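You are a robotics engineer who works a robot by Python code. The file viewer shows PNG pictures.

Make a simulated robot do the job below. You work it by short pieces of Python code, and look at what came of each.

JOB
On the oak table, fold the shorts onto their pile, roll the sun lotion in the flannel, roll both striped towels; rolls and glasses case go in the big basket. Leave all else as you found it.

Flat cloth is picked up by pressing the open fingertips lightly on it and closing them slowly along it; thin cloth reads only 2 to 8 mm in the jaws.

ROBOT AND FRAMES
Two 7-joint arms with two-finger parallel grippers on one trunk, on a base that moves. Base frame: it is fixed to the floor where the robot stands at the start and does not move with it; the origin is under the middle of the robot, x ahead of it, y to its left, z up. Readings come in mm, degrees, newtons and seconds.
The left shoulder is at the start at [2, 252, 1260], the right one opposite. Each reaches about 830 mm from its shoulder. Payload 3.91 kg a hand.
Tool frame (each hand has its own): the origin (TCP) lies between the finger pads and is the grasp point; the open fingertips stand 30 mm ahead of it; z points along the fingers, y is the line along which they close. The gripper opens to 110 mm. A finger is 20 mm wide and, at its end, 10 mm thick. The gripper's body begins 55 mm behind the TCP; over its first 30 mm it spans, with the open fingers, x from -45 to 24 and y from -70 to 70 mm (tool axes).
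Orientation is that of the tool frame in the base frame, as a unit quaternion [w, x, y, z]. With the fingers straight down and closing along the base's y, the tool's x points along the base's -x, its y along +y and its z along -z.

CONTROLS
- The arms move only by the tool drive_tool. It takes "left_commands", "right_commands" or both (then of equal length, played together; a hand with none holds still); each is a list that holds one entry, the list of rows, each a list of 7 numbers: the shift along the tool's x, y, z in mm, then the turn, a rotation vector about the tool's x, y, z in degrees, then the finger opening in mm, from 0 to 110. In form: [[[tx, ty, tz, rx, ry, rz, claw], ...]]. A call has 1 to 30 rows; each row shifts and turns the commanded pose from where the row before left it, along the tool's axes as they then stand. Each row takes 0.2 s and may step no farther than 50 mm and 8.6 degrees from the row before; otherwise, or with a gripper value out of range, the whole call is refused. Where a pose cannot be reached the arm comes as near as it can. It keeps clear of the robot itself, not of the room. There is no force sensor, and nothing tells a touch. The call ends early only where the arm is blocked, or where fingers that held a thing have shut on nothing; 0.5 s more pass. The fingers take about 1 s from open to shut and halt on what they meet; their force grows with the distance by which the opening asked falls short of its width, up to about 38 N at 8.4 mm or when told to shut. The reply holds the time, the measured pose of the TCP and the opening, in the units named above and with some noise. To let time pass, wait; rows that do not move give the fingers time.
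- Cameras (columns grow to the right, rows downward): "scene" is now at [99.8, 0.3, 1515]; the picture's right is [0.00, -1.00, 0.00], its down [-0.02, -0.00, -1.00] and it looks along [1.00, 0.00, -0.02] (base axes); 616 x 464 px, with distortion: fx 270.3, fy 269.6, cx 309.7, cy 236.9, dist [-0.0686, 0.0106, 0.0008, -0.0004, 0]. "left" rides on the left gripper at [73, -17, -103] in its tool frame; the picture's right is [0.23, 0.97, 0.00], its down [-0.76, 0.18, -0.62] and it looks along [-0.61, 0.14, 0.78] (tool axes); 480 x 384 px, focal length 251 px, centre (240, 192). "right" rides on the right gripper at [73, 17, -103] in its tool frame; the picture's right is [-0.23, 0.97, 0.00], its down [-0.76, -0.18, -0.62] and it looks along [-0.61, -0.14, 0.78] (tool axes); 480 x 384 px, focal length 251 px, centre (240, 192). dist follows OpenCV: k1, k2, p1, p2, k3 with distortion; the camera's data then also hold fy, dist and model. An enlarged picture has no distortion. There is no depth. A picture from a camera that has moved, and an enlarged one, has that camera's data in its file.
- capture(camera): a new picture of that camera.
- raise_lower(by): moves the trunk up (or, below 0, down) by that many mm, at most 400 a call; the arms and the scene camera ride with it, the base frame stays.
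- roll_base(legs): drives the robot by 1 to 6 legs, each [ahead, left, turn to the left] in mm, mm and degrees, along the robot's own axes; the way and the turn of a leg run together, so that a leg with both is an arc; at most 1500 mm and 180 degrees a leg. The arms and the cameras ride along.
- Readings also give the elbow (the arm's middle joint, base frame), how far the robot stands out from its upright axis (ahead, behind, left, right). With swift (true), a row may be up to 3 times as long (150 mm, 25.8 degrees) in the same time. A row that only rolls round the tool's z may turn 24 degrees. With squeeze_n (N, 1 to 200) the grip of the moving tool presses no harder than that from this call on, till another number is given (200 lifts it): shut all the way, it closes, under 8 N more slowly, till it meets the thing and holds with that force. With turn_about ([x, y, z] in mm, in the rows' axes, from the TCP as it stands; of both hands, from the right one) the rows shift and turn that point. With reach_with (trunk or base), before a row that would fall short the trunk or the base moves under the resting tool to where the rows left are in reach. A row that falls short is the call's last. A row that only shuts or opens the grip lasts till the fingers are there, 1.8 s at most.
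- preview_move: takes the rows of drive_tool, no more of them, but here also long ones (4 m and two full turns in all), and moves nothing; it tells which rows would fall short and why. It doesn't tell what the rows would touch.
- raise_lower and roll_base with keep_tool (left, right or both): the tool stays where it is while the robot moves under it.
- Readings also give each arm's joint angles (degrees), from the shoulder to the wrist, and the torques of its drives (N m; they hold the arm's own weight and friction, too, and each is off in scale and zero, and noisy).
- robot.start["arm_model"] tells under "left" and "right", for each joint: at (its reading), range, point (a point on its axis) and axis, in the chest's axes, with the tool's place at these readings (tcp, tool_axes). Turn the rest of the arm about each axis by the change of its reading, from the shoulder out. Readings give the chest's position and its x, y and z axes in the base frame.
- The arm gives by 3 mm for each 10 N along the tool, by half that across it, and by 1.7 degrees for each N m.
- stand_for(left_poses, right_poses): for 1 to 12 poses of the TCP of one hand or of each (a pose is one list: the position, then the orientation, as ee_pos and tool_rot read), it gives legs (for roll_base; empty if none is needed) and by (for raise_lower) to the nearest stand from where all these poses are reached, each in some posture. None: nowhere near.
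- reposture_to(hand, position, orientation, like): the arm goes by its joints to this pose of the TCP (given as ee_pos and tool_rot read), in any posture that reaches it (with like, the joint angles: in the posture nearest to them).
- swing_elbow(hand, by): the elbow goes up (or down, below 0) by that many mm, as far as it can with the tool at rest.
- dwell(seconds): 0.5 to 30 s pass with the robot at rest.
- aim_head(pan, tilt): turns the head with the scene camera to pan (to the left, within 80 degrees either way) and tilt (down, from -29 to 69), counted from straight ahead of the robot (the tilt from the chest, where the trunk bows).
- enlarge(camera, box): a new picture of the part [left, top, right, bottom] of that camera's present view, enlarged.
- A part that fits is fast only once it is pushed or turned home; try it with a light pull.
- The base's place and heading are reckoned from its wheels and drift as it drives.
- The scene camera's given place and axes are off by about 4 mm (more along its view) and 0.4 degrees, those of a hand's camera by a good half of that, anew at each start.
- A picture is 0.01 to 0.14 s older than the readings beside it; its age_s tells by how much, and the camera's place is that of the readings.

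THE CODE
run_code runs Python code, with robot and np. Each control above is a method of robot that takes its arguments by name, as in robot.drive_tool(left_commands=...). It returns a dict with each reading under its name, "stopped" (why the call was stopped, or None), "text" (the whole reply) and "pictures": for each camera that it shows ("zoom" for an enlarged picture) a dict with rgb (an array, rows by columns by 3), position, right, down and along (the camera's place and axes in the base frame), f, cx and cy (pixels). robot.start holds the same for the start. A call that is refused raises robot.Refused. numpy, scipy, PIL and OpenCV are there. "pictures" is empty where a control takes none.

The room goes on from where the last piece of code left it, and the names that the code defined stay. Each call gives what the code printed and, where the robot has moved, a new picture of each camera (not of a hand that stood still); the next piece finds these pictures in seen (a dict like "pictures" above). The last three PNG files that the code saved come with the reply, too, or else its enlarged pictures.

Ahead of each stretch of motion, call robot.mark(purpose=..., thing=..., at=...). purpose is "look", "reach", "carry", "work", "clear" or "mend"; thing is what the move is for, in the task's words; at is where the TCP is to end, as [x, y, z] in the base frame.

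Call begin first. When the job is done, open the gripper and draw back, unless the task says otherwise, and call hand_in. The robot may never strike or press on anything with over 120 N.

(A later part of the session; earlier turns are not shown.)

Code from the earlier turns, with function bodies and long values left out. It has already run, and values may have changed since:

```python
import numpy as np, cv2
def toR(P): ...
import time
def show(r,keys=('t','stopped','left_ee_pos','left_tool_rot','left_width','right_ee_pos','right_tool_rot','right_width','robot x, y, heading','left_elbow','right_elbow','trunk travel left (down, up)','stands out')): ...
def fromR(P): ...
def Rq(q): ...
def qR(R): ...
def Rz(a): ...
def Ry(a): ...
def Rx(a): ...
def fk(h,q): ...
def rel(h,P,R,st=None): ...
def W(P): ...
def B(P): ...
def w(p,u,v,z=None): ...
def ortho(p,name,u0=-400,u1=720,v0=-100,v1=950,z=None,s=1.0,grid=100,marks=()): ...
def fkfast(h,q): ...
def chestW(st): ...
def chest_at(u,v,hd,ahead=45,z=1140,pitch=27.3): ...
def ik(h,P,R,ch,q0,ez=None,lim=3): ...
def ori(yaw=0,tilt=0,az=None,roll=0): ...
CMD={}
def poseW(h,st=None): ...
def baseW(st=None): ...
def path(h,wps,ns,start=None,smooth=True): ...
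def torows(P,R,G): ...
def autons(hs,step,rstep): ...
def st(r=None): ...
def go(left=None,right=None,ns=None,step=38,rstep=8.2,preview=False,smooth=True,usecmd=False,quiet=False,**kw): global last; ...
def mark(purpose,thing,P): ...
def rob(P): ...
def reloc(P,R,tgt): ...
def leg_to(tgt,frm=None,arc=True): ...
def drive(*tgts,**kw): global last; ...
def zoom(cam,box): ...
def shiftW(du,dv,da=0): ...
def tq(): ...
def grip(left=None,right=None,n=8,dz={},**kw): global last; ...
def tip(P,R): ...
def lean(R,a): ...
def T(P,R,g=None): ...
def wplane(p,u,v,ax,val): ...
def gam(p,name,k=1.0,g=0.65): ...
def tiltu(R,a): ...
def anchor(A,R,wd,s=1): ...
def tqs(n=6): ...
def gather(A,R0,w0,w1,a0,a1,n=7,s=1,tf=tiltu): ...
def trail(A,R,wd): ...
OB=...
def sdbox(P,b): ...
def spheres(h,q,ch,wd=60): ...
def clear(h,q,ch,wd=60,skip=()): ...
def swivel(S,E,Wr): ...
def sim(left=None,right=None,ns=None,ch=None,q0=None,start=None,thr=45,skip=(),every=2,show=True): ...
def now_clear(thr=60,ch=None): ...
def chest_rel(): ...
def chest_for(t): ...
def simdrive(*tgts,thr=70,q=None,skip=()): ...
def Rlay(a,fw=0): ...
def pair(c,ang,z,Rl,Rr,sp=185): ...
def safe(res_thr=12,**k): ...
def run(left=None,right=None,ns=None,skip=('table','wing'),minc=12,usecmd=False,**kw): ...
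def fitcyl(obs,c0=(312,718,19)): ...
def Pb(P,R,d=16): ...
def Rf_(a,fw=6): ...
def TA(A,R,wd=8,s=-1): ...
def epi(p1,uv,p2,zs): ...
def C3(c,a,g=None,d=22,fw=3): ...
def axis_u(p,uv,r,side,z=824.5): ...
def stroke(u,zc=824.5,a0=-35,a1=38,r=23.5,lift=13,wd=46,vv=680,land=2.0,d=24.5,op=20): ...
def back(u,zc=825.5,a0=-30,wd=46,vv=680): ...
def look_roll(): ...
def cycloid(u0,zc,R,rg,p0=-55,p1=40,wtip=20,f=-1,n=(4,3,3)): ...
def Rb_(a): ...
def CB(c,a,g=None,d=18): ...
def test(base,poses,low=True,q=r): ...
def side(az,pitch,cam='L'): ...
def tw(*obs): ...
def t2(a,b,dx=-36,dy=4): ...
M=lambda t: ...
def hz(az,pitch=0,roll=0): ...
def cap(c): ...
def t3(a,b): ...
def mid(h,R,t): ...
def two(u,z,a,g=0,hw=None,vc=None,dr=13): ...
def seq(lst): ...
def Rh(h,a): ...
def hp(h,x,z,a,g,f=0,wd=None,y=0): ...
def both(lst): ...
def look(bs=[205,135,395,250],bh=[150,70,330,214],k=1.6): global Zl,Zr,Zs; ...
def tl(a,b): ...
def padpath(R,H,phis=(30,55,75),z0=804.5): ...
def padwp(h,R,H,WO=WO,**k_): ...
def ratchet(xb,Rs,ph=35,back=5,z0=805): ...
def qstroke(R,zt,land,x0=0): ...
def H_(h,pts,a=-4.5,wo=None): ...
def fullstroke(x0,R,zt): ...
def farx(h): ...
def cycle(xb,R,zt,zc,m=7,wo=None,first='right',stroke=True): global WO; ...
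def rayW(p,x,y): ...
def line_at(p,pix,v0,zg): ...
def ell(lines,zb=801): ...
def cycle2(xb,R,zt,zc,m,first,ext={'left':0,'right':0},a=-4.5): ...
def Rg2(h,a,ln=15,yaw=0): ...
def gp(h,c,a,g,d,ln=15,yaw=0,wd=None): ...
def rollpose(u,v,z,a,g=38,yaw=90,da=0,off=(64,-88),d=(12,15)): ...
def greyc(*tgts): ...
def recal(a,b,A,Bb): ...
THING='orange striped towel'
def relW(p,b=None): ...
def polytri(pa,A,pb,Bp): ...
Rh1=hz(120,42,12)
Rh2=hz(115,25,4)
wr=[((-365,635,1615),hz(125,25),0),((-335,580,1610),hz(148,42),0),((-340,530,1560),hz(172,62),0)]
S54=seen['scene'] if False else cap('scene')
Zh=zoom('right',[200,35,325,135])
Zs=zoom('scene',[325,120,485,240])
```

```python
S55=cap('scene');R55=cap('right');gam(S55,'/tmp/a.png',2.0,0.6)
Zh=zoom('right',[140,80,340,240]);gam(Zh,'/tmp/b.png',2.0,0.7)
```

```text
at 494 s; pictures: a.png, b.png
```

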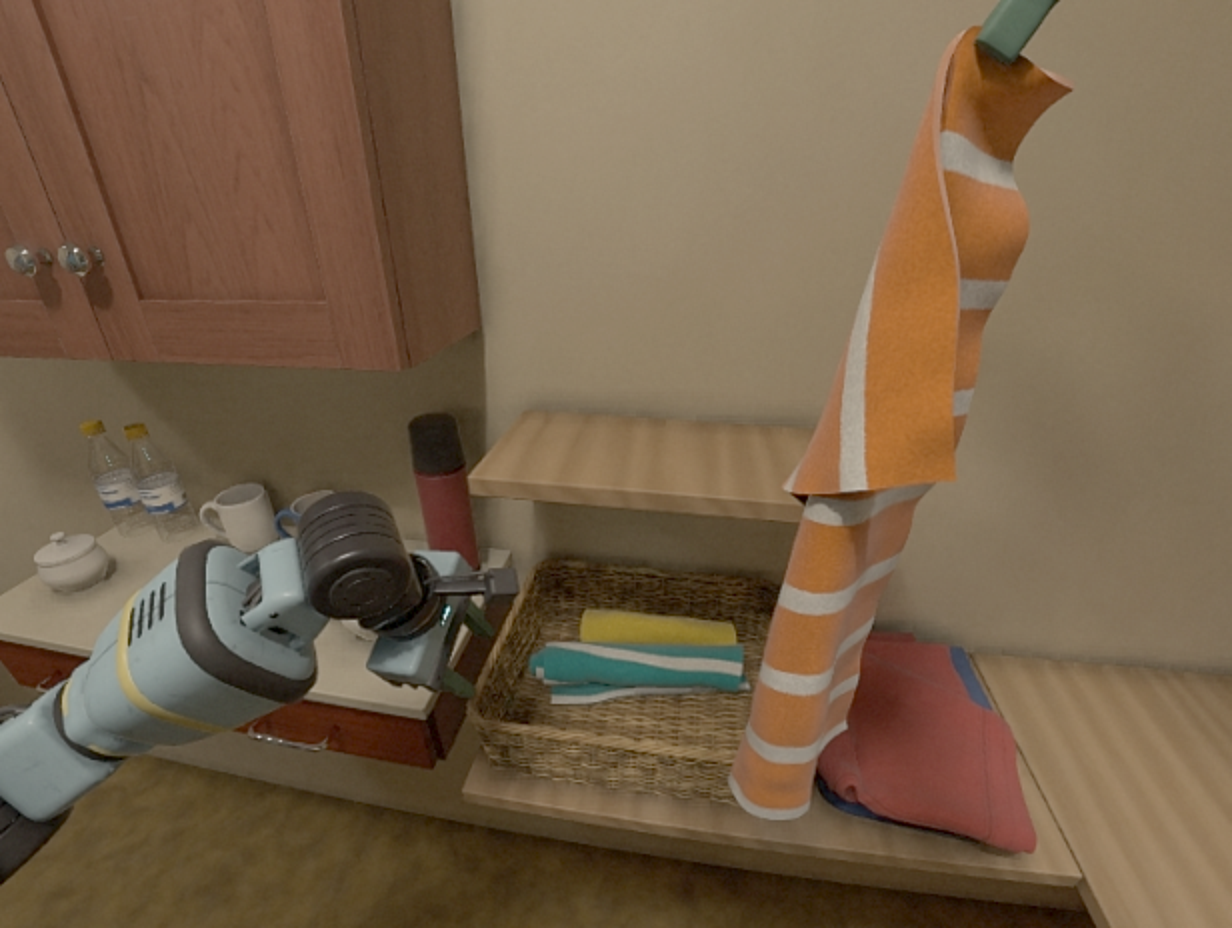

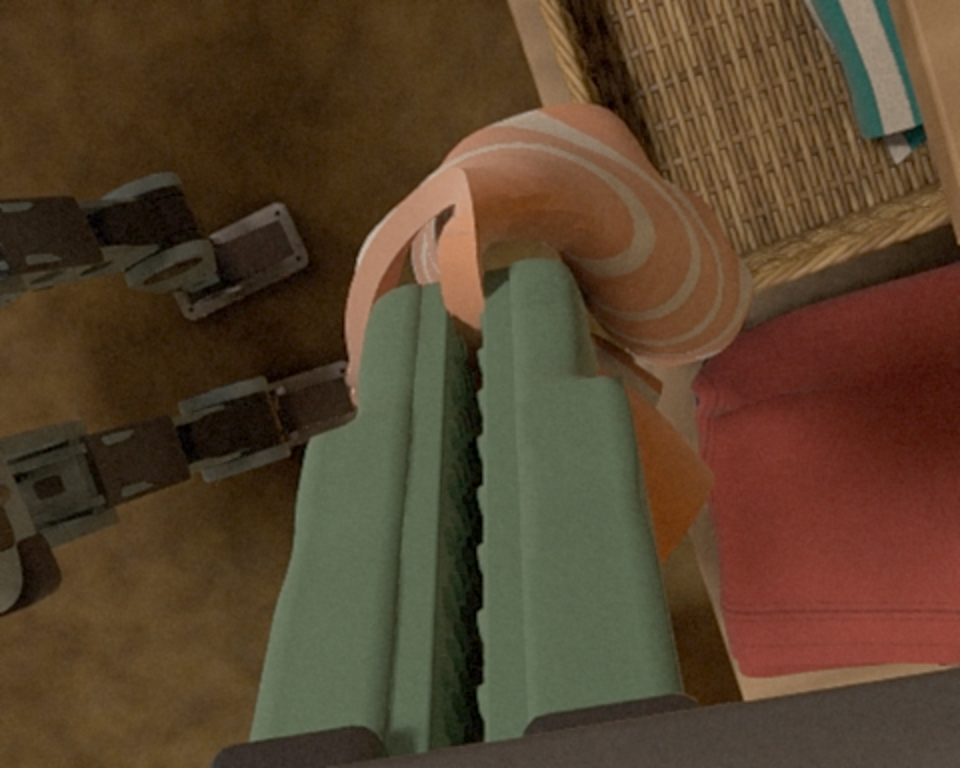

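```python
bh=baseW();print(bh)
def rel_(P): return (Rz(bh[2]).T@(np.array(P)-[bh[0],bh[1],0])).round()
wr=[(relW((445,-115,1555)),hz(bh[2]+40,66),0),(relW((455,-115,1550)),hz(bh[2]-15,68),0),(relW((460,-115,1545)),hz(bh[2]-70,72),0)]
for pl,az,pt in(((450,130,1290),-65,25),((480,140,1290),-70,25),((500,150,1280),-75,25)):
    Rl_=hz(bh[2]+az,pt)
    wl=[(CMD['left'][0]+(relW(pl)-CMD['left'][0])*t+[0,-25*np.sin(np.pi*t),0],mid('left',Rl_,t),50-10*t) for t in(1/3,2/3,1)]
    qs=sim(left=wl,right=wr,every=1);print(autons({'left':wl,'right':wr},38,8.2))
    simdrive((-395,40,56),(-350,110,10),(-375,265,0),q=qs)
```

```text
(np.float64(-463.31667571612803), np.float64(90.4416494681537), np.float64(91.45132295415515))
 sim left ikerr 0.0 q [58, 13, -3, 116, 72, -101, 171] elbow [-794.8  358.1 1081.3] {}
 sim right ikerr 26.3 q [157, -9, -146, 30, -33, 114, 87] elbow [-284.6  280.9 1530.9] {}
[5, 7, 7]
{('left', 'cab'): (67, 'wrist', [-452.0, 86.0, 86.0])}
 sim left ikerr 0.0 q [64, 31, -18, 106, 89, -83, 165] elbow [-882.4  344.5 1128.4] {'cab': (31, 'body', 19)}
 sim right ikerr 26.3 q [157, -9, -146, 30, -33, 114, 87] elbow [-284.6  280.9 1530.9] {}
[5, 7, 7]
{('left', 'shelf'): (31, 'upper', [-375.0, 265.0, 0.0]), ('left', 'cab'): (20, 'wrist', [-452.0, 86.0, 86.0])}
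 sim left ikerr 0.0 q [66, 30, -19, 98, 94, -84, 155] elbow [-879.   348.8 1132.6] {'cab': (4, 'wrist', 19)}
 sim right ikerr 26.3 q [157, -9, -146, 30, -33, 114, 87] elbow [-284.6  280.9 1530.9] {}
[5, 7, 7]
{('left', 'shelf'): (34, 'upper', [-375.0, 265.0, 0.0]), ('left', 'cab'): (-17, 'wrist', [-452.0, 86.0, 86.0])}
at 494 s; pictures: none, as the robot has not moved
```

```python
for pr_,az,pt in(((470,-100,1515),-50,55),((470,-100,1505),-60,65),((460,-120,1500),-65,72),((480,-130,1515),-55,45)):
    wr=[(relW((445,-115,1540)),hz(bh[2]+40,60),0),(relW((455,-110,1525)),hz(bh[2]-5,58),0),(relW(pr_),hz(bh[2]+az,pt),0)]
    print(pr_,az,pt);sim(right=wr,every=1)
for pl,az,pt in(((455,120,1265),-72,25),((470,110,1260),-66,25),((470,110,1260),-66,15)):
    Rl_=hz(bh[2]+az,pt)
    wl=[(CMD['left'][0]+(relW(pl)-CMD['left'][0])*t+[0,-25*np.sin(np.pi*t),0],mid('left',Rl_,t),50-10*t) for t in(1/3,2/3,1)]
    qs=sim(left=wl,right=wr,every=1);print(autons({'left':wl,'right':wr},38,8.2))
    simdrive((-400,60,52),(-375,265,0),q=qs)
greyc((-400,60,52),(-375,265,0))
```

```text
(470, -100, 1515) -50 55
 sim right ikerr 0.0 q [153, -5, -118, 43, -68, 112, 80] elbow [-268.9  292.7 1526.5] {}
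(470, -100, 1505) -60 65
 sim right ikerr 1.1 q [153, -13, -146, 28, -37, 114, 79] elbow [-308.2  295.8 1512.4] {}
(460, -120, 1500) -65 72
 sim right ikerr 1.2 q [155, -8, -146, 34, -32, 114, 85] elbow [-280.5  290.5 1525.3] {}
(480, -130, 1515) -55 45
 sim right ikerr 0.0 q [155, -3, -123, 50, -74, 109, 84] elbow [-255.9  287.2 1532.9] {}
 sim left ikerr 0.0 q [60, 31, -19, 112, 88, -81, 166] elbow [-881.8  333.  1107.2] {}
 sim right ikerr 0.0 q [155, -3, -123, 50, -74, 109, 84] elbow [-255.9  287.2 1532.9] {}
[5, 6, 7]
{('left', 'shelf'): (-24, 'elbow', [-401.0, 210.0, 15.0]), ('left', 'cab'): (41, 'wrist', [-453.0, 89.0, 86.0]), ('left', 'bracket'): (31, 'elbow', [-401.0, 210.0, 15.0])}
 sim left ikerr 0.0 q [59, 29, -20, 113, 80, -79, 171] elbow [-871.7  336.6 1102.5] {}
 sim right ikerr 0.0 q [155, -3, -123, 50, -74, 109, 84] elbow [-255.9  287.2 1532.9] {}
[5, 6, 7]
{('left', 'shelf'): (-16, 'elbow', [-401.0, 210.0, 15.0]), ('left', 'cab'): (51, 'wrist', [-458.0, 90.0, 89.0]), ('left', 'bracket'): (40, 'elbow', [-401.0, 210.0, 15.0])}
 sim left ikerr 0.0 q [53, 29, -17, 115, 81, -70, 167] elbow [-871.7  317.2 1075.4] {}
 sim right ikerr 0.0 q [155, -3, -123, 50, -74, 109, 84] elbow [-255.9  287.2 1532.9] {}
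[5, 6, 7]
{('left', 'shelf'): (10, 'fore', [-401.0, 210.0, 15.0]), ('left', 'cab'): (50, 'wrist', [-453.0, 89.0, 86.0]), ('left', 'bracket'): (40, 'elbow', [-396.0, 224.0, 11.0])}
grey (62, [-463.0, 90.0, 91.0])
at 494 s; pictures: none, as the robot has not moved
```

```python
wr=[(relW((450,-115,1540)),hz(bh[2]+40,58),0),(relW((460,-115,1525)),hz(bh[2]-5,54),0),(relW((475,-120,1515)),hz(bh[2]-55,48),0)]
pl=(465,115,1260);Rl_=hz(bh[2]-68,20)
wl=[(CMD['left'][0]+(relW(pl)-CMD['left'][0])*t+[0,-25*np.sin(np.pi*t),0],mid('left',Rl_,t),50-10*t) for t in(1/3,2/3,1)]
mark('work',THING,wr[-1][0])
r=run(left=wl,right=wr,ns=[5,6,7],usecmd=True)
for tg in[((-395,40,56),(-350,110,10),(-375,265,0)),((-385,55,40),(-375,265,0)),((-370,70,25),(-370,265,0))]:
    simdrive(*tg);greyc(*tg)
```

```text
sim left {}
 sim right {}
[5, 6, 7] every row is in reach
left err [ 0.6 -1.5  2.5] 0.2
right err [-1.8 -1.6  1.6] 0.4
 left: p[-589.4  550.9 1262.5] z[0.86, 0.37, -0.34] y[0.4, -0.92, -0.0] w 39.1 elbow[-879.   324.2 1093.1] q[56, 30, -19, 114, 84, -74, 167]
 right: p[-357.2  566.8 1516.6] z[0.54, 0.4, -0.74] y[0.59, -0.8, 0.0] w 2.6 elbow[-265.5  288.7 1530. ] q[154, -4, -121, 47, -72, 111, 84]
 t 498.8 base [-463.3   90.3   91.5] chest z 1262.8 stopped None
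{('left', 'shelf'): (30, 'upper', [-375.0, 265.0, 0.0]), ('left', 'cab'): (52, 'wrist', [-452.0, 86.0, 86.0])}
grey (58, [-394.0, 46.0, 53.0])
{('left', 'shelf'): (1, 'elbow', [-393.0, 206.0, 11.0]), ('left', 'cab'): (48, 'wrist', [-457.0, 90.0, 88.0]), ('left', 'bracket'): (50, 'elbow', [-393.0, 206.0, 11.0])}
grey (51, [-385.0, 55.0, 40.0])
{('left', 'shelf'): (24, 'elbow', [-380.0, 182.0, 11.0]), ('left', 'cab'): (44, 'wrist', [-456.0, 93.0, 87.0])}
grey (62, [-463.0, 90.0, 91.0])
at 499 s; pictures: scene, right, left
```

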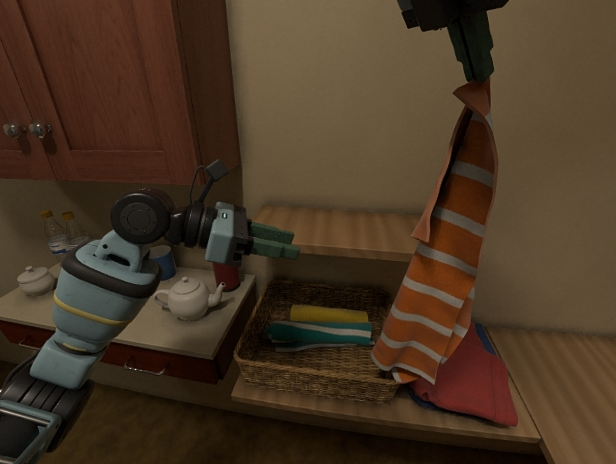

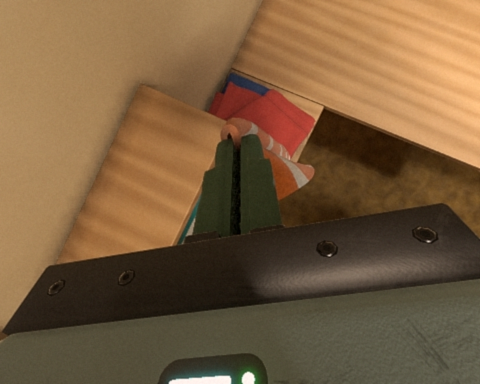

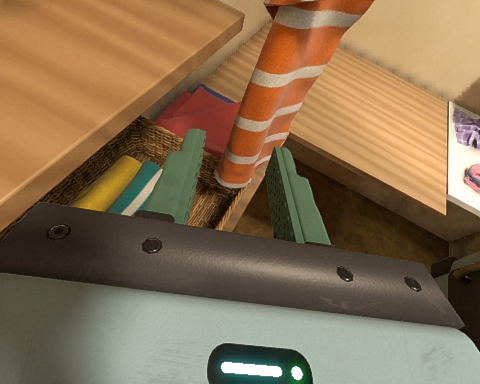

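```python
tg=((-365,65,20),(-372,255,0))
simdrive(*tg);greyc(*tg)
P_,_=reloc(poseW('right')[0],np.eye(3),baseW());mark('carry',THING,relW((475,-120,1515),tg[-1]))
r=drive(*tg)
last=robot.aim_head(pan=0,tilt=32)
for h in('left','right'): CMD[h]=poseW(h)
```

```text
{('left', 'shelf'): (40, 'upper', [-374.0, 241.0, 1.0]), ('left', 'cab'): (44, 'wrist', [-456.0, 93.0, 86.0])}
grey (62, [-463.0, 90.0, 91.0])
legs [[36.8, -102.0, -71.5], [26.2, 189.3, -20.0]] took 6.0
 left: p[  86.1  380.7 1262.4] z[0.37, -0.86, -0.34] y[-0.92, -0.4, -0.0] w 39.1 elbow[-140.2  671.  1092.9] q[56, 30, -19, 114, 84, -74, 167]
 right: p[ 102.2  148.3 1516.7] z[0.4, -0.54, -0.74] y[-0.8, -0.59, -0.0] w 2.6 elbow[-175.5   56.6 1530. ] q[154, -4, -121, 47, -72, 111, 84]
 t 504.8 base [-374.4  259.8    1.5] chest z 1262.6 stopped None
at 506 s; pictures: scene, right, left
```

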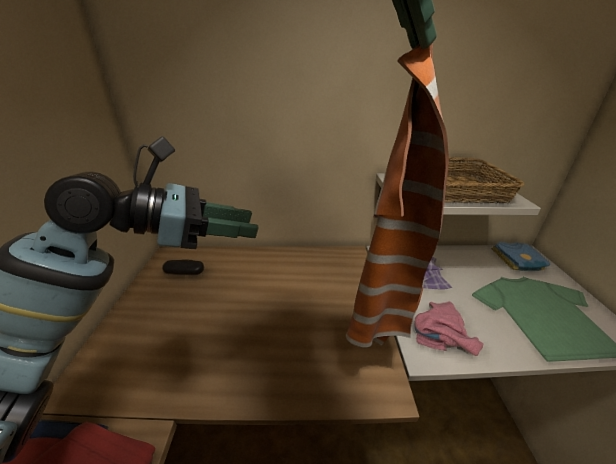

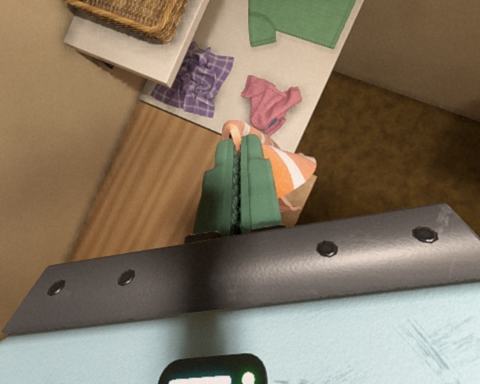

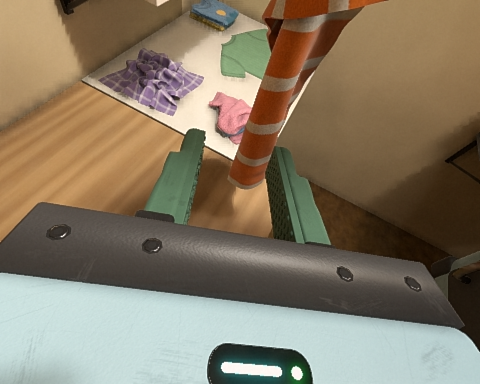

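```python
Za=zoom('scene',[140,380,460,450]);gam(Za,'/tmp/a.png',2.0,0.55)
S56=cap('scene');L56=cap('left')
Zs=zoom('scene',[330,130,490,250]);gam(Zs,'/tmp/b.png',1.6,0.6);gam(L56,'/tmp/c.png',1.6,0.7);print(Za['rgb'].shape)
```

```text
(462, 616, 3)
at 510 s; pictures: a.png, b.png, c.png
```

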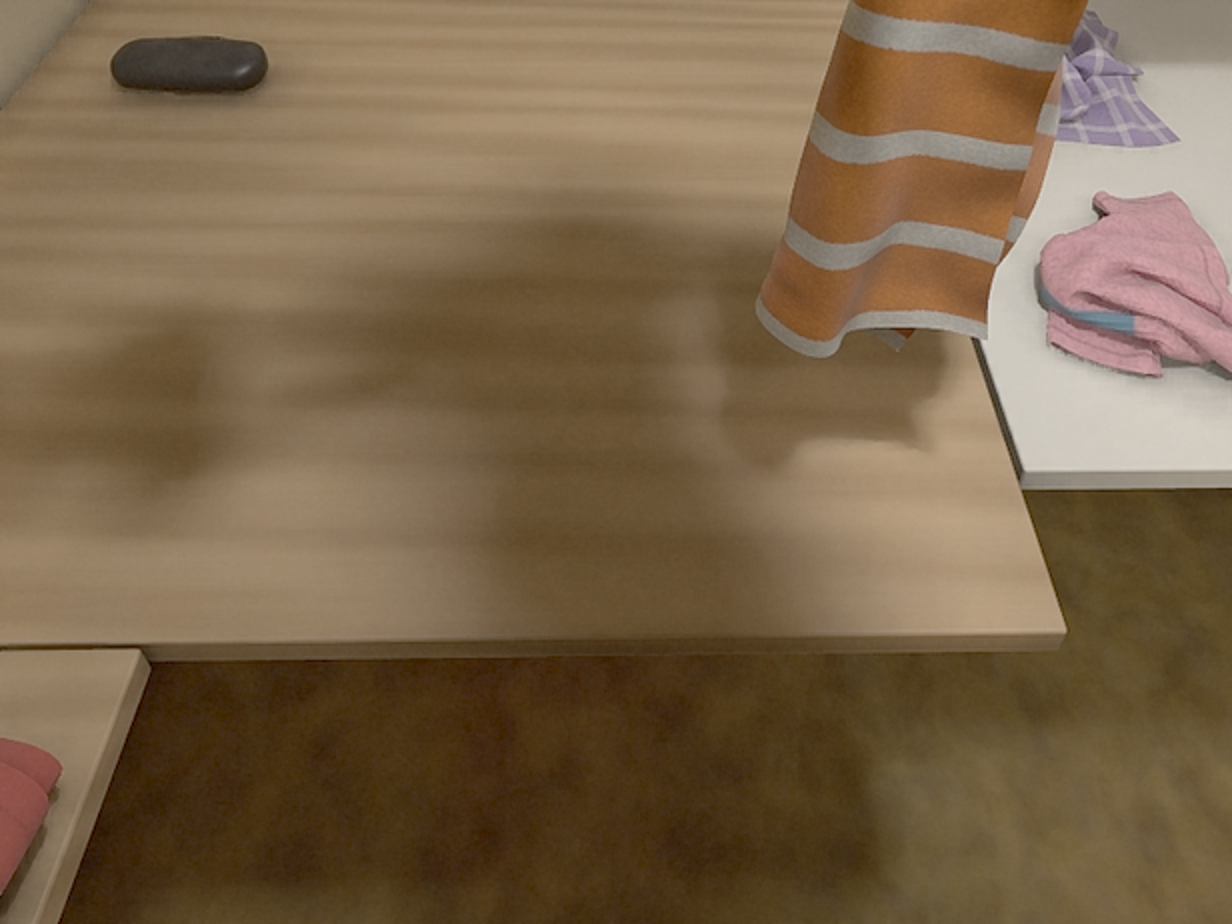

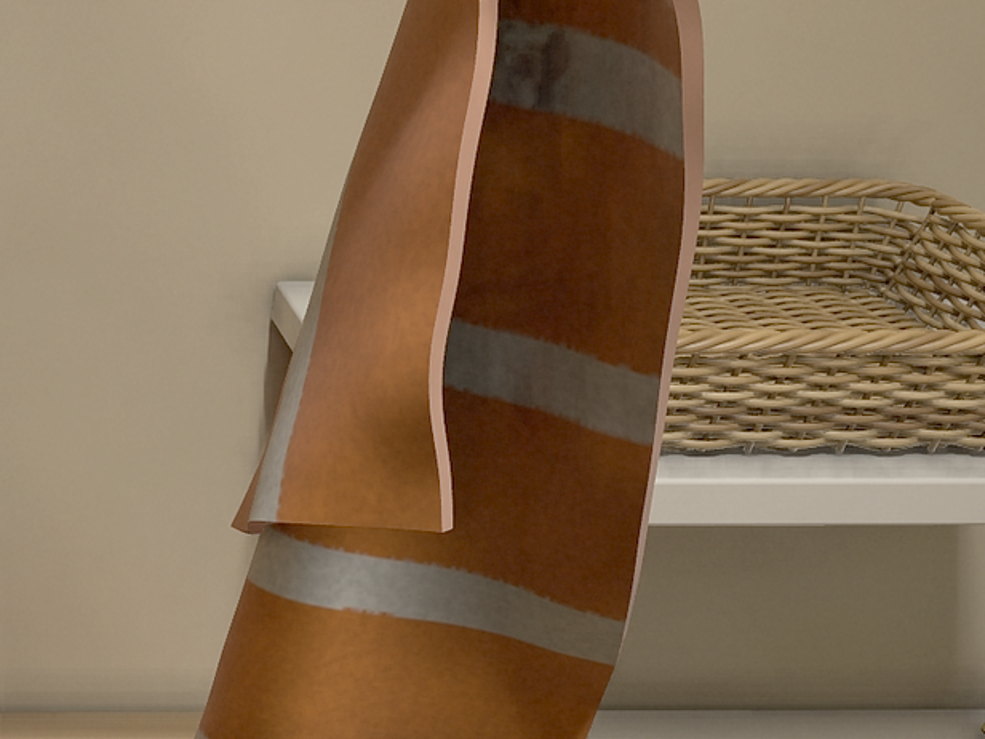

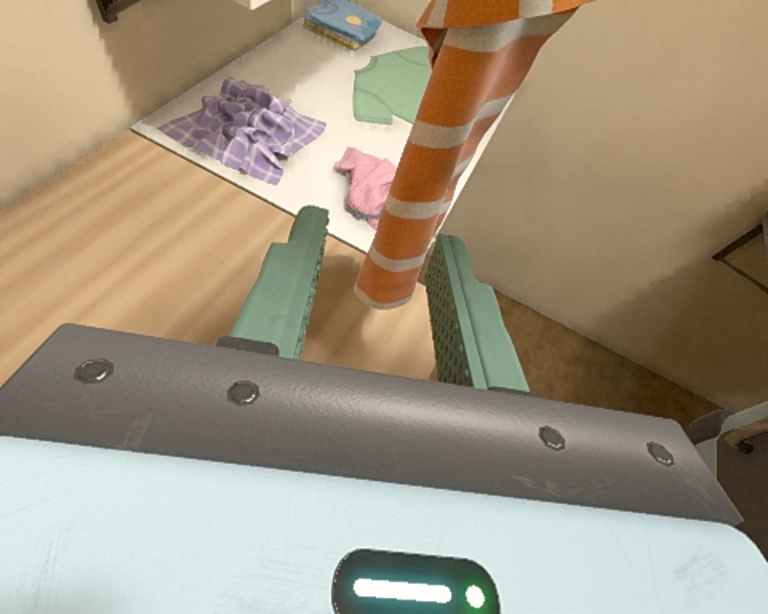

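```python
a=w(Za,1066/2,631/2);b=w(Za,138/2,646/2);print(a,b)
recal(a,b,(0,0),(0,557));st();bh=baseW()
print('case',w(Za,112/2,68/2,820),w(Za,267/2,65/2,820))
Rr_=hz(bh[2]-58,70,68)
wr=[(relW((472,-95,1490)),mid('right',Rr_,.5),0),(relW((468,-70,1468)),Rr_,0)]
sim(right=wr,every=1)
mark('work',THING,wr[-1][0])
r=run(right=wr,usecmd=True)
```

```text
[ 13.8  11.9 801. ] [ -6.3 571.8 801. ]
shift [13.7 13.5] 2.05 len 560.3 557.0
 left: p[  85.7  364.7 1262.3] z[0.34, -0.87, -0.34] y[-0.93, -0.36, -0.0] w 39.1 elbow[-130.3  662.6 1092.9] q[56, 30, -19, 114, 84, -74, 167]
 right: p[  93.5  132.  1516.6] z[0.38, -0.56, -0.74] y[-0.82, -0.57, 0.0] w 2.6 elbow[-187.6   49.8 1530. ] q[154, -4, -121, 47, -72, 111, 84]
 t 505.9 base [-379.1  260.1   -0.6] chest z 1262.6 stopped None
case [530.5 808.8 820. ] [533.2 648.  820. ]
 sim right ikerr 0.0 q [152, -12, -136, 35, -38, 111, 155] elbow [-176.8   86.6 1512. ] {}
 sim right {}
[5, 5] right hand would fall short: row 6, 7, 8 (row 6: the arm would meet the robot's body; short by 7.0 mm and 7.0 degrees; another posture of the arm reaches the last pose; with reach_with the robot looks for a place from which the rows are in reach)
NOT RUN
at 510 s; pictures: scene
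```

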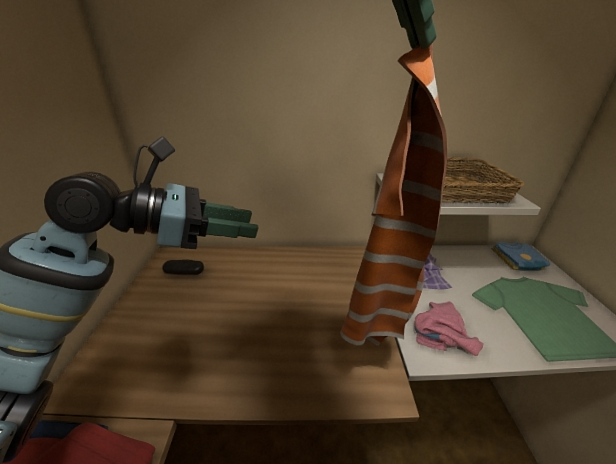

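```python
for pr_,az,pt,ro in(((470,-110,1468),-45,68,80),((470,-110,1468),-30,68,90),((470,-90,1468),-30,62,95),((470,-130,1468),-50,68,75)):
    Rr_=hz(bh[2]+az,pt,ro)
    wr=[((CMD['right'][0]+relW(pr_))/2,mid('right',Rr_,.5),0),(relW(pr_),Rr_,0)]
    print(pr_,az,pt,ro);sim(right=wr,every=1);o=go(right=wr,preview=True)
```

```text
(470, -110, 1468) -45 68 80
 sim right ikerr 0.0 q [153, 2, -121, 52, -54, 105, 162] elbow [-180.5   13.8 1528.3] {}
[5, 5] every row is in reach
(470, -110, 1468) -30 68 90
 sim right ikerr 0.0 q [154, 6, -120, 58, -54, 100, 160] elbow [-188.    -8.8 1533.7] {}
[5, 5] every row is in reach
(470, -90, 1468) -30 62 95
 sim right ikerr 0.0 q [156, 4, -120, 61, -56, 96, 168] elbow [-196.3    5.4 1539.6] {}
[5, 5] every row is in reach
(470, -130, 1468) -50 68 75
 sim right ikerr 0.0 q [153, 4, -122, 53, -54, 107, 160] elbow [-181.2    3.7 1529. ] {}
[5, 5] every row is in reach
at 514 s; pictures: scene
```

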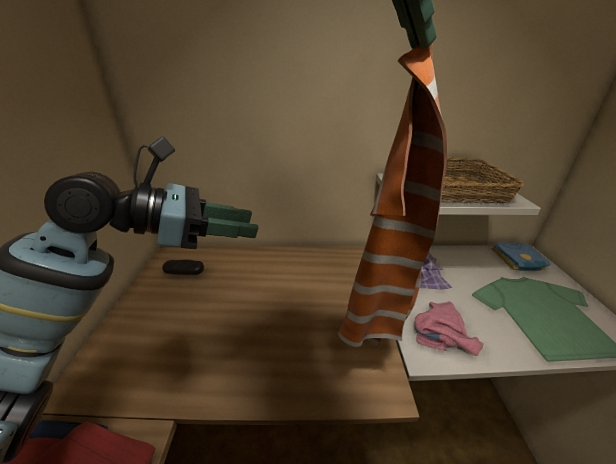

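```python
Rr_=hz(bh[2]-45,68,80);pr_=relW((470,-108,1468))
wr=[((CMD['right'][0]+pr_)/2,mid('right',Rr_,.5),0),(pr_,Rr_,0)]
mark('work',THING,pr_)
r=run(right=wr,usecmd=True)
last=robot.dwell(seconds=3)
S57=cap('scene');L57=cap('left')
Zs=zoom('scene',[310,160,470,280]);gam(Zs,'/tmp/b.png',1.6,0.6);gam(L57,'/tmp/c.png',1.6,0.7)
```

```text
sim right {}
[5, 5] every row is in reach
right err [ 0.1 -1.  -0.8] 0.1
 left: p[  85.9  364.7 1262.1] z[0.34, -0.87, -0.34] y[-0.93, -0.36, -0.0] w 39.1 elbow[-130.3  662.6 1092.9] q[56, 30, -19, 114, 84, -74, 167]
 right: p[  89.9  146.2 1467.2] z[0.26, -0.27, -0.93] y[-0.76, 0.53, -0.37] w 2.6 elbow[-178.    12.2 1525.9] q[152, 2, -119, 53, -55, 106, 162]
 t 517.5 base [-379.1  260.1   -0.6] chest z 1262.6 stopped None
at 521 s; pictures: scene, right, b.png, c.png
```

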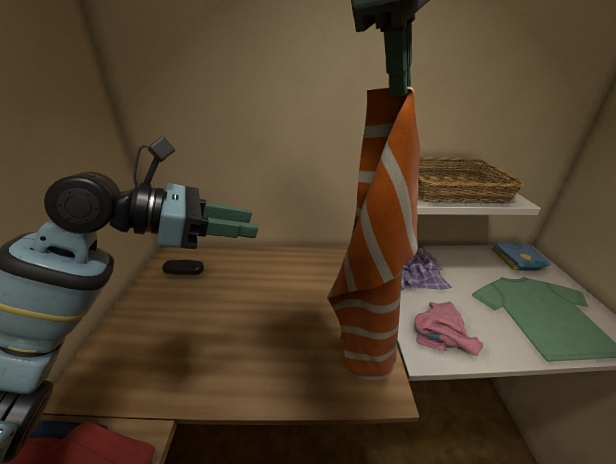

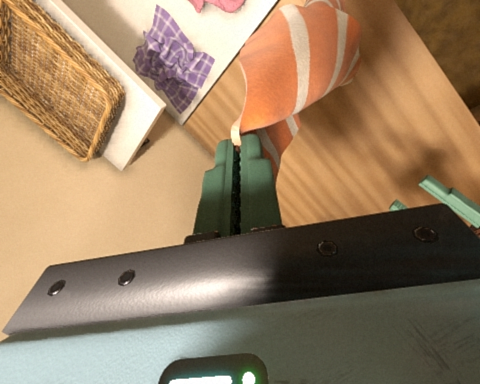

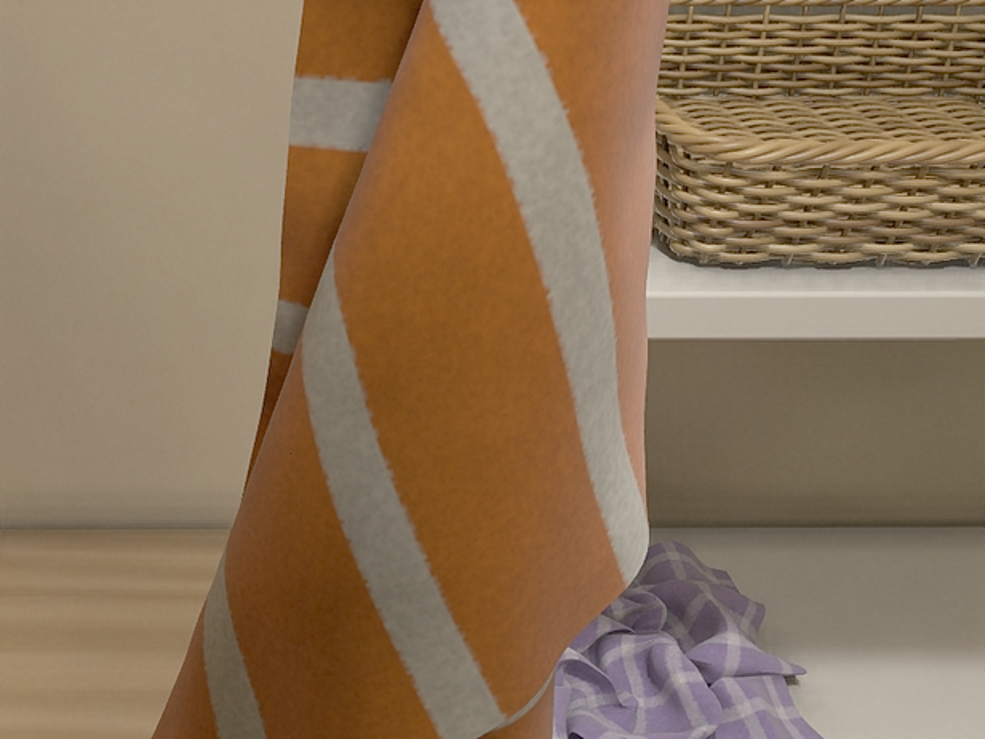

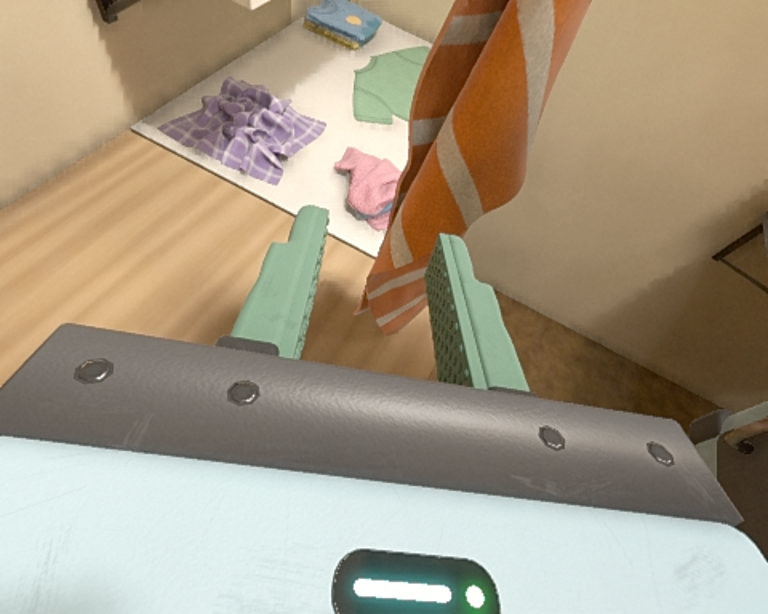

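```python
R57=cap('right');Zh=zoom('right',[200,0,380,144]);gam(Zh,'/tmp/a.png',2.0,0.8)
Zs=zoom('scene',[290,60,490,390]);gam(Zs,'/tmp/b.png',2.0,0.6)
P,R=poseW('right');ft=P+30*R[:,2];print(ft,R[:,0])
for px in[(237,125),(246,100),(243,70),(239,55)]:
    o,d=rayW(R57,*px)
    print(px,[ (o+d*(z-o[2])/d[2]-ft).round().tolist() for z in(1420,1350,1280,1210)])
```

```text
[  97.4  138.2 1439.6] [-0.6 -0.8  0.1]
(237, 125) [[1.0, -12.0, -20.0], [47.0, -11.0, -90.0], [93.0, -10.0, -160.0], [138.0, -9.0, -230.0]]
(246, 100) [[-15.0, -19.0, -20.0], [22.0, -21.0, -90.0], [59.0, -23.0, -160.0], [97.0, -25.0, -230.0]]
(243, 70) [[-26.0, -31.0, -20.0], [6.0, -40.0, -90.0], [37.0, -48.0, -160.0], [69.0, -56.0, -230.0]]
(239, 55) [[-30.0, -38.0, -20.0], [-0.0, -49.0, -90.0], [30.0, -61.0, -160.0], [60.0, -72.0, -230.0]]
at 522 s; pictures: a.png, b.png
```

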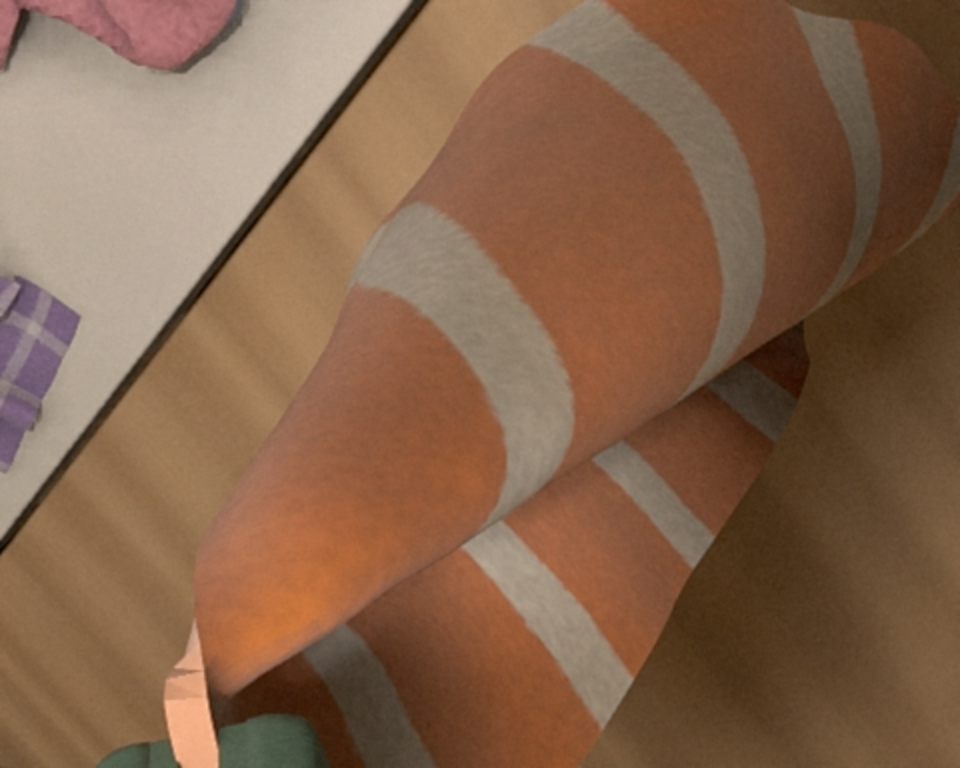

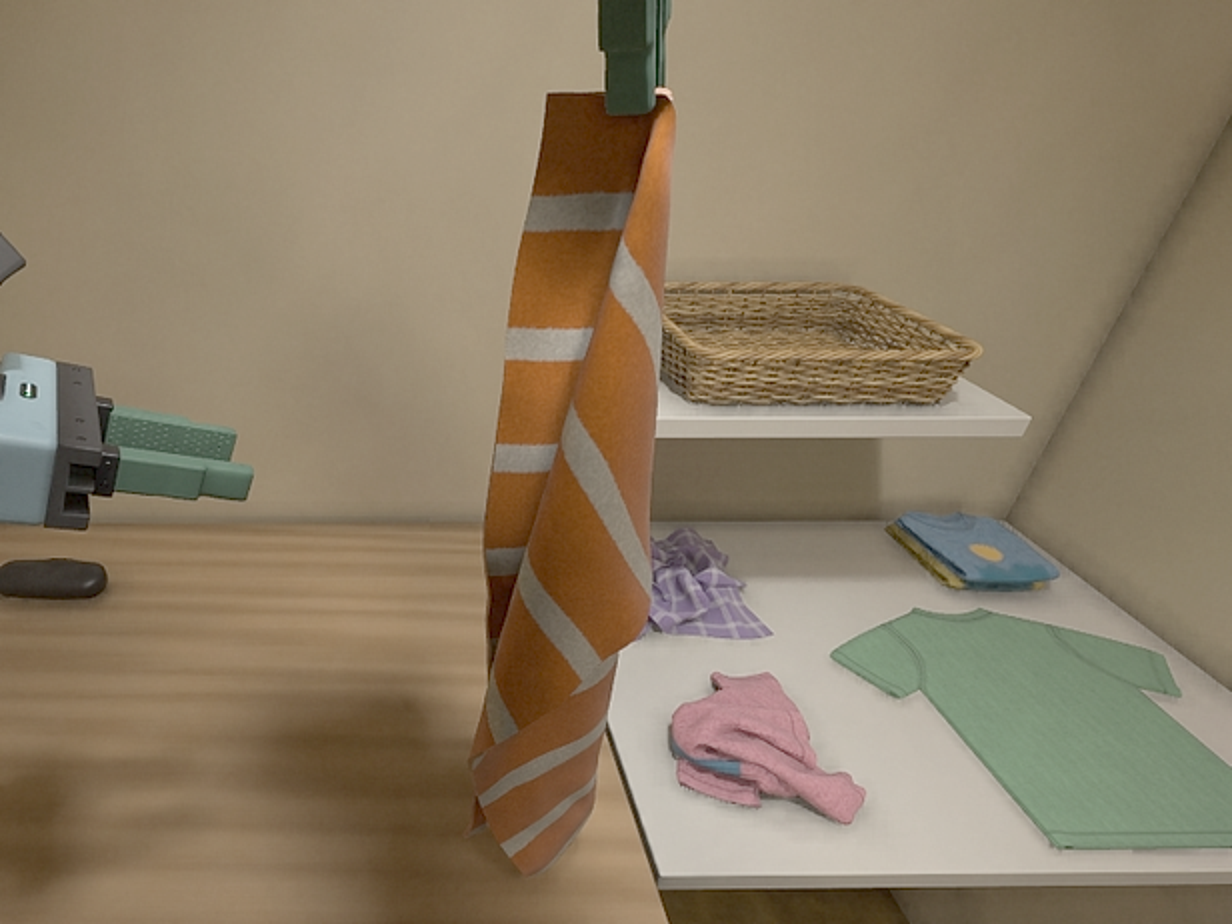

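```python
Rr_=Rz(95)@CMD['right'][1];pr_=relW((455,-85,1478))
wr=[((CMD['right'][0]+pr_)/2,mid('right',Rr_,.5),0),(pr_,Rr_,0)]
mark('mend',THING,pr_)
r=run(right=wr,ns=[7,7],usecmd=True)
last=robot.dwell(seconds=2)
S57=cap('scene');L57=cap('left')
Zs=zoom('scene',[290,60,490,390]);gam(Zs,'/tmp/b.png',2.0,0.6);gam(L57,'/tmp/c.png',1.6,0.7)
```

```text
sim right {}
[7, 7] every row is in reach
right err [ 0.1 -0.2  0.1] 0.2
 left: p[  85.7  364.7 1262.3] z[0.34, -0.87, -0.34] y[-0.93, -0.36, -0.0] w 39.1 elbow[-129.1  662.6 1093.1] q[57, 30, -19, 114, 84, -74, 168]
 right: p[  75.1  170.1 1478.1] z[0.24, 0.28, -0.93] y[-0.46, -0.81, -0.37] w 2.6 elbow[-154.8  -74.  1495.8] q[144, 18, -95, 62, -53, 96, 81]
 t 525.7 base [-379.1  260.1   -0.6] chest z 1262.4 stopped None
at 528 s; pictures: scene, right, b.png, c.png
```

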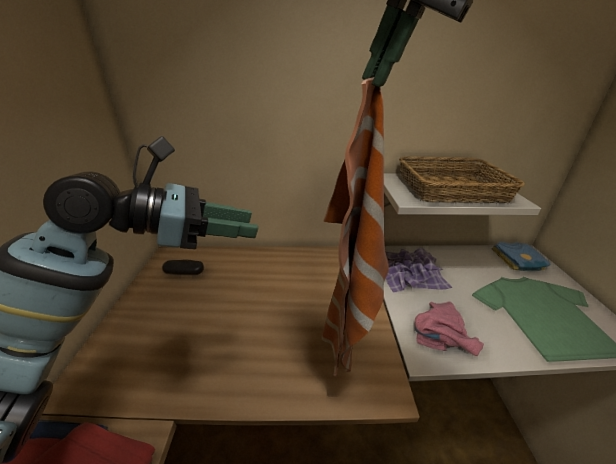

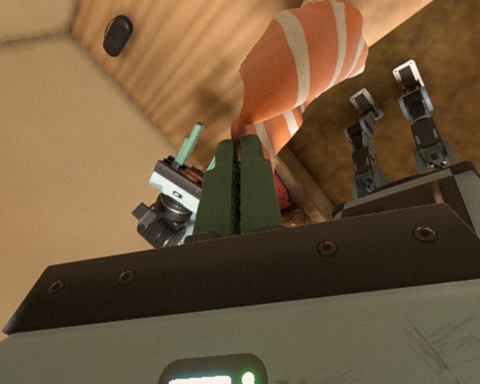

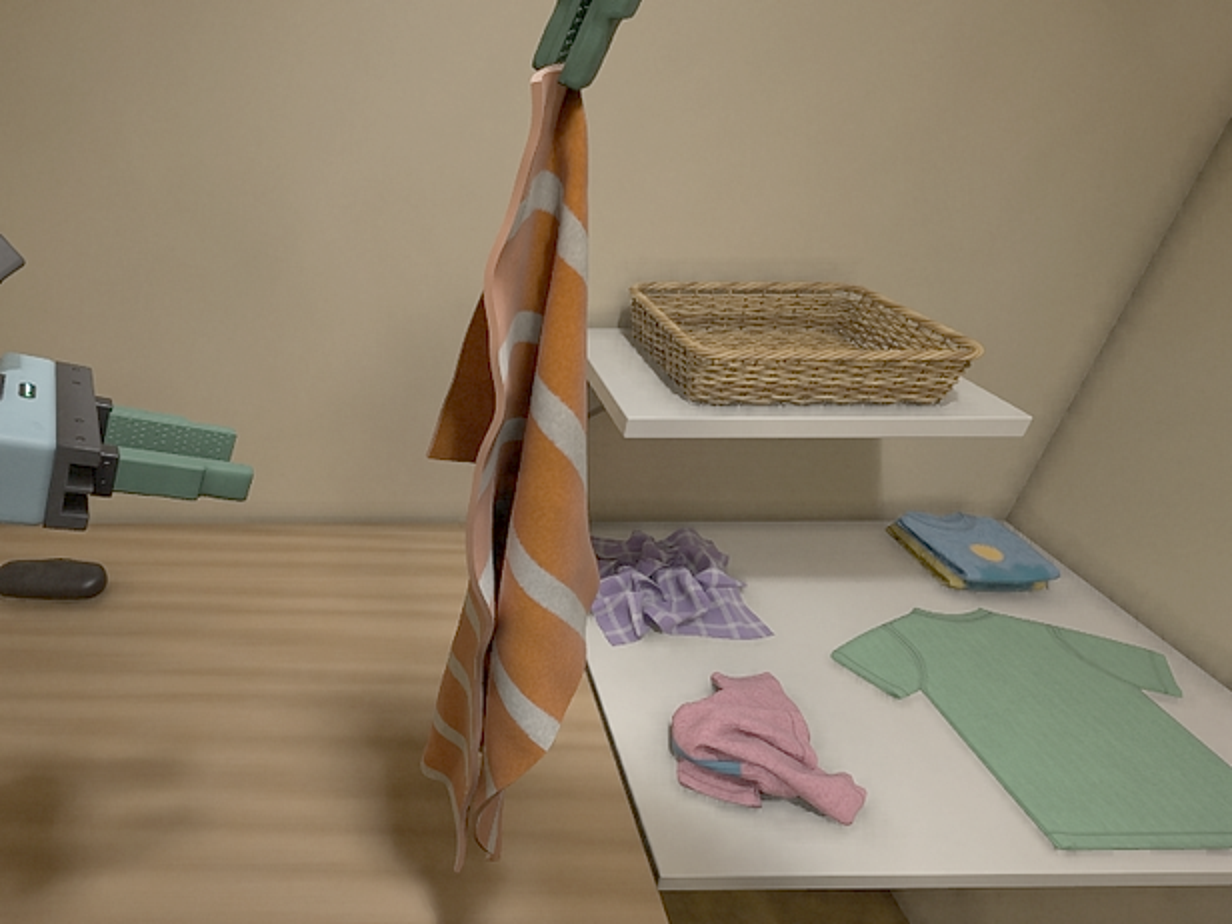

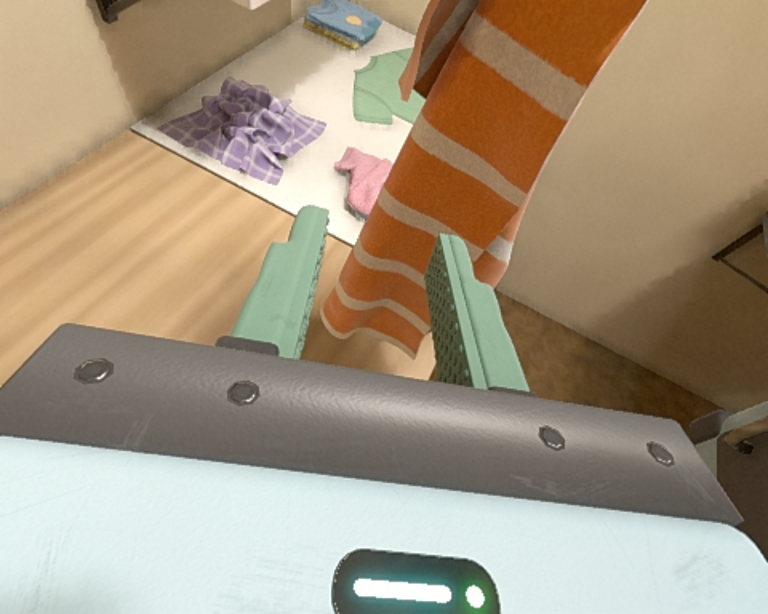

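```python
Zs=zoom('scene',[290,165,390,240]);Zh=zoom('left',[205,0,325,96]);gam(Zs,'/tmp/a.png',1.6,0.55);gam(Zh,'/tmp/b.png',2.0,0.7)
```

```text
at 530 s; pictures: a.png, b.png
```

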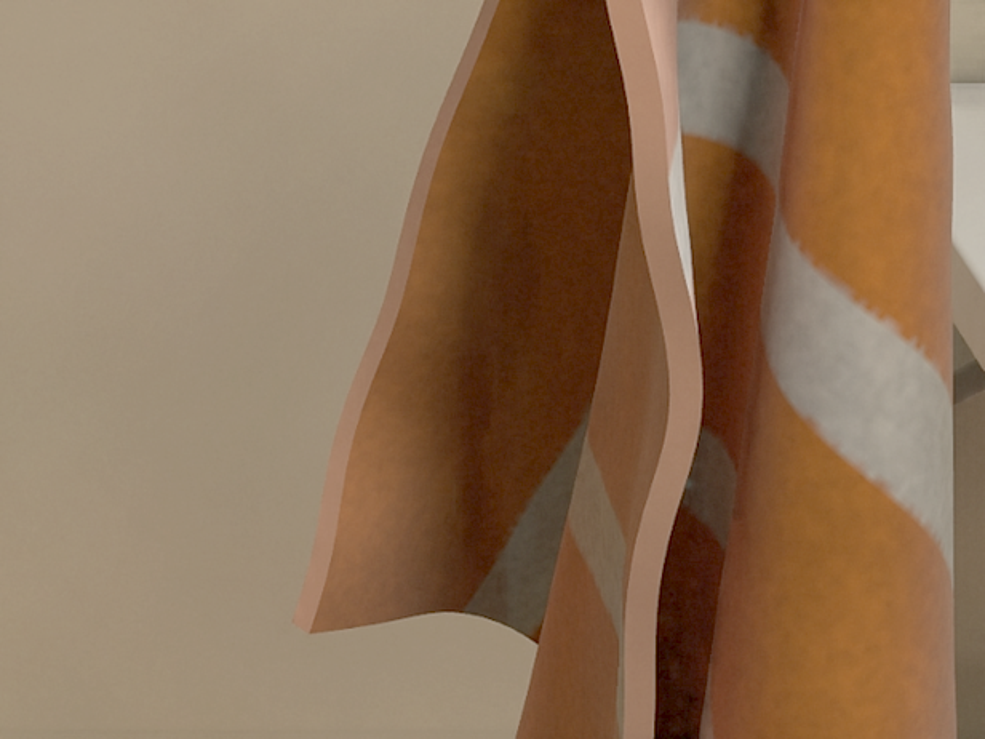

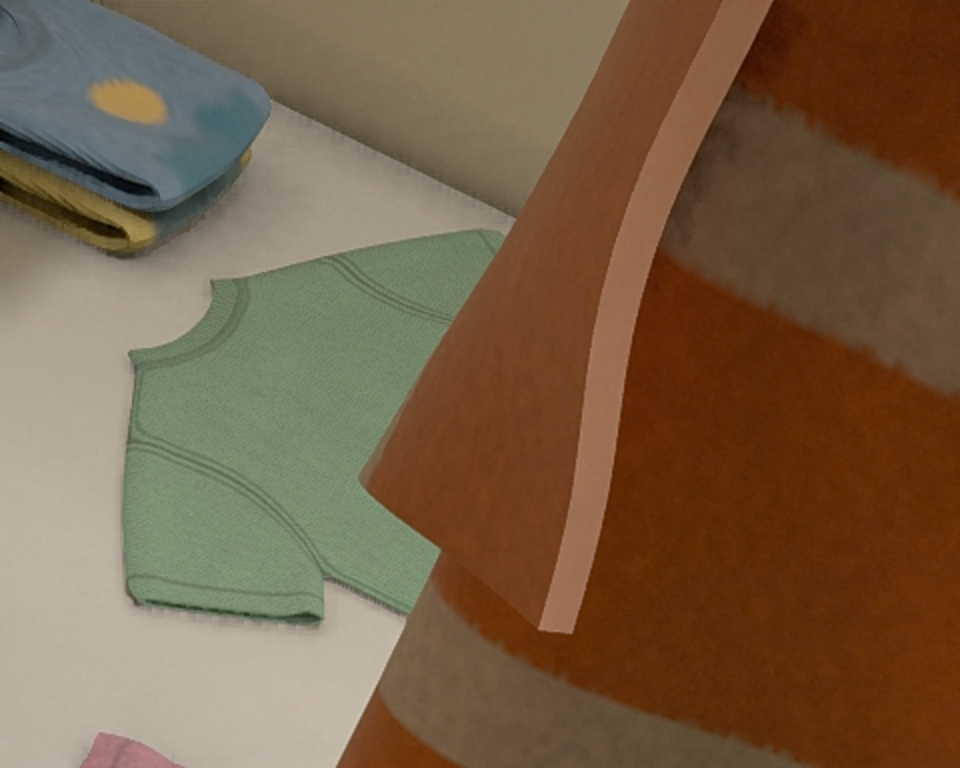

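```python
print('corner',tw((Zs,302/1.6,628/1.6),(Zh,556/2,631/2)))
print('long edge at stripe',tw((Zs,465/1.6,612/1.6),(Zh,363/2,482/2)))
E_=polytri(Zs,[(x/1.6,y/1.6) for x,y in[(320,560),(333,490),(352,410),(385,320)]],Zh,[(x/2,y/2) for x,y in[(556,631),(585,520),(600,420),(615,310),(650,190),(700,80),(745,0)]])
time.sleep(2.5)
Zs2=zoom('scene',[290,165,390,240]);Zh2=zoom('left',[205,0,325,96]);gam(Zs2,'/tmp/a.png',1.6,0.55);gam(Zh2,'/tmp/b.png',2.0,0.7)
```

```text
corner (array([ 110.4,  229. , 1235.6]), [0.9, 0.9])
long edge at stripe (array([ 145.6,  195.9, 1219.6]), [0.4, 0.4])
[200. 350.] [ 112.5  225.8 1248.6] 0.0
[208. 306.] [ 115.6  223.7 1260.3] 0.0
[220. 256.] [ 117.9  220.8 1274.1] 0.1
[241. 200.] [ 116.3  216.1 1290.8] 0.4
at 530 s; pictures: a.png, b.png
```

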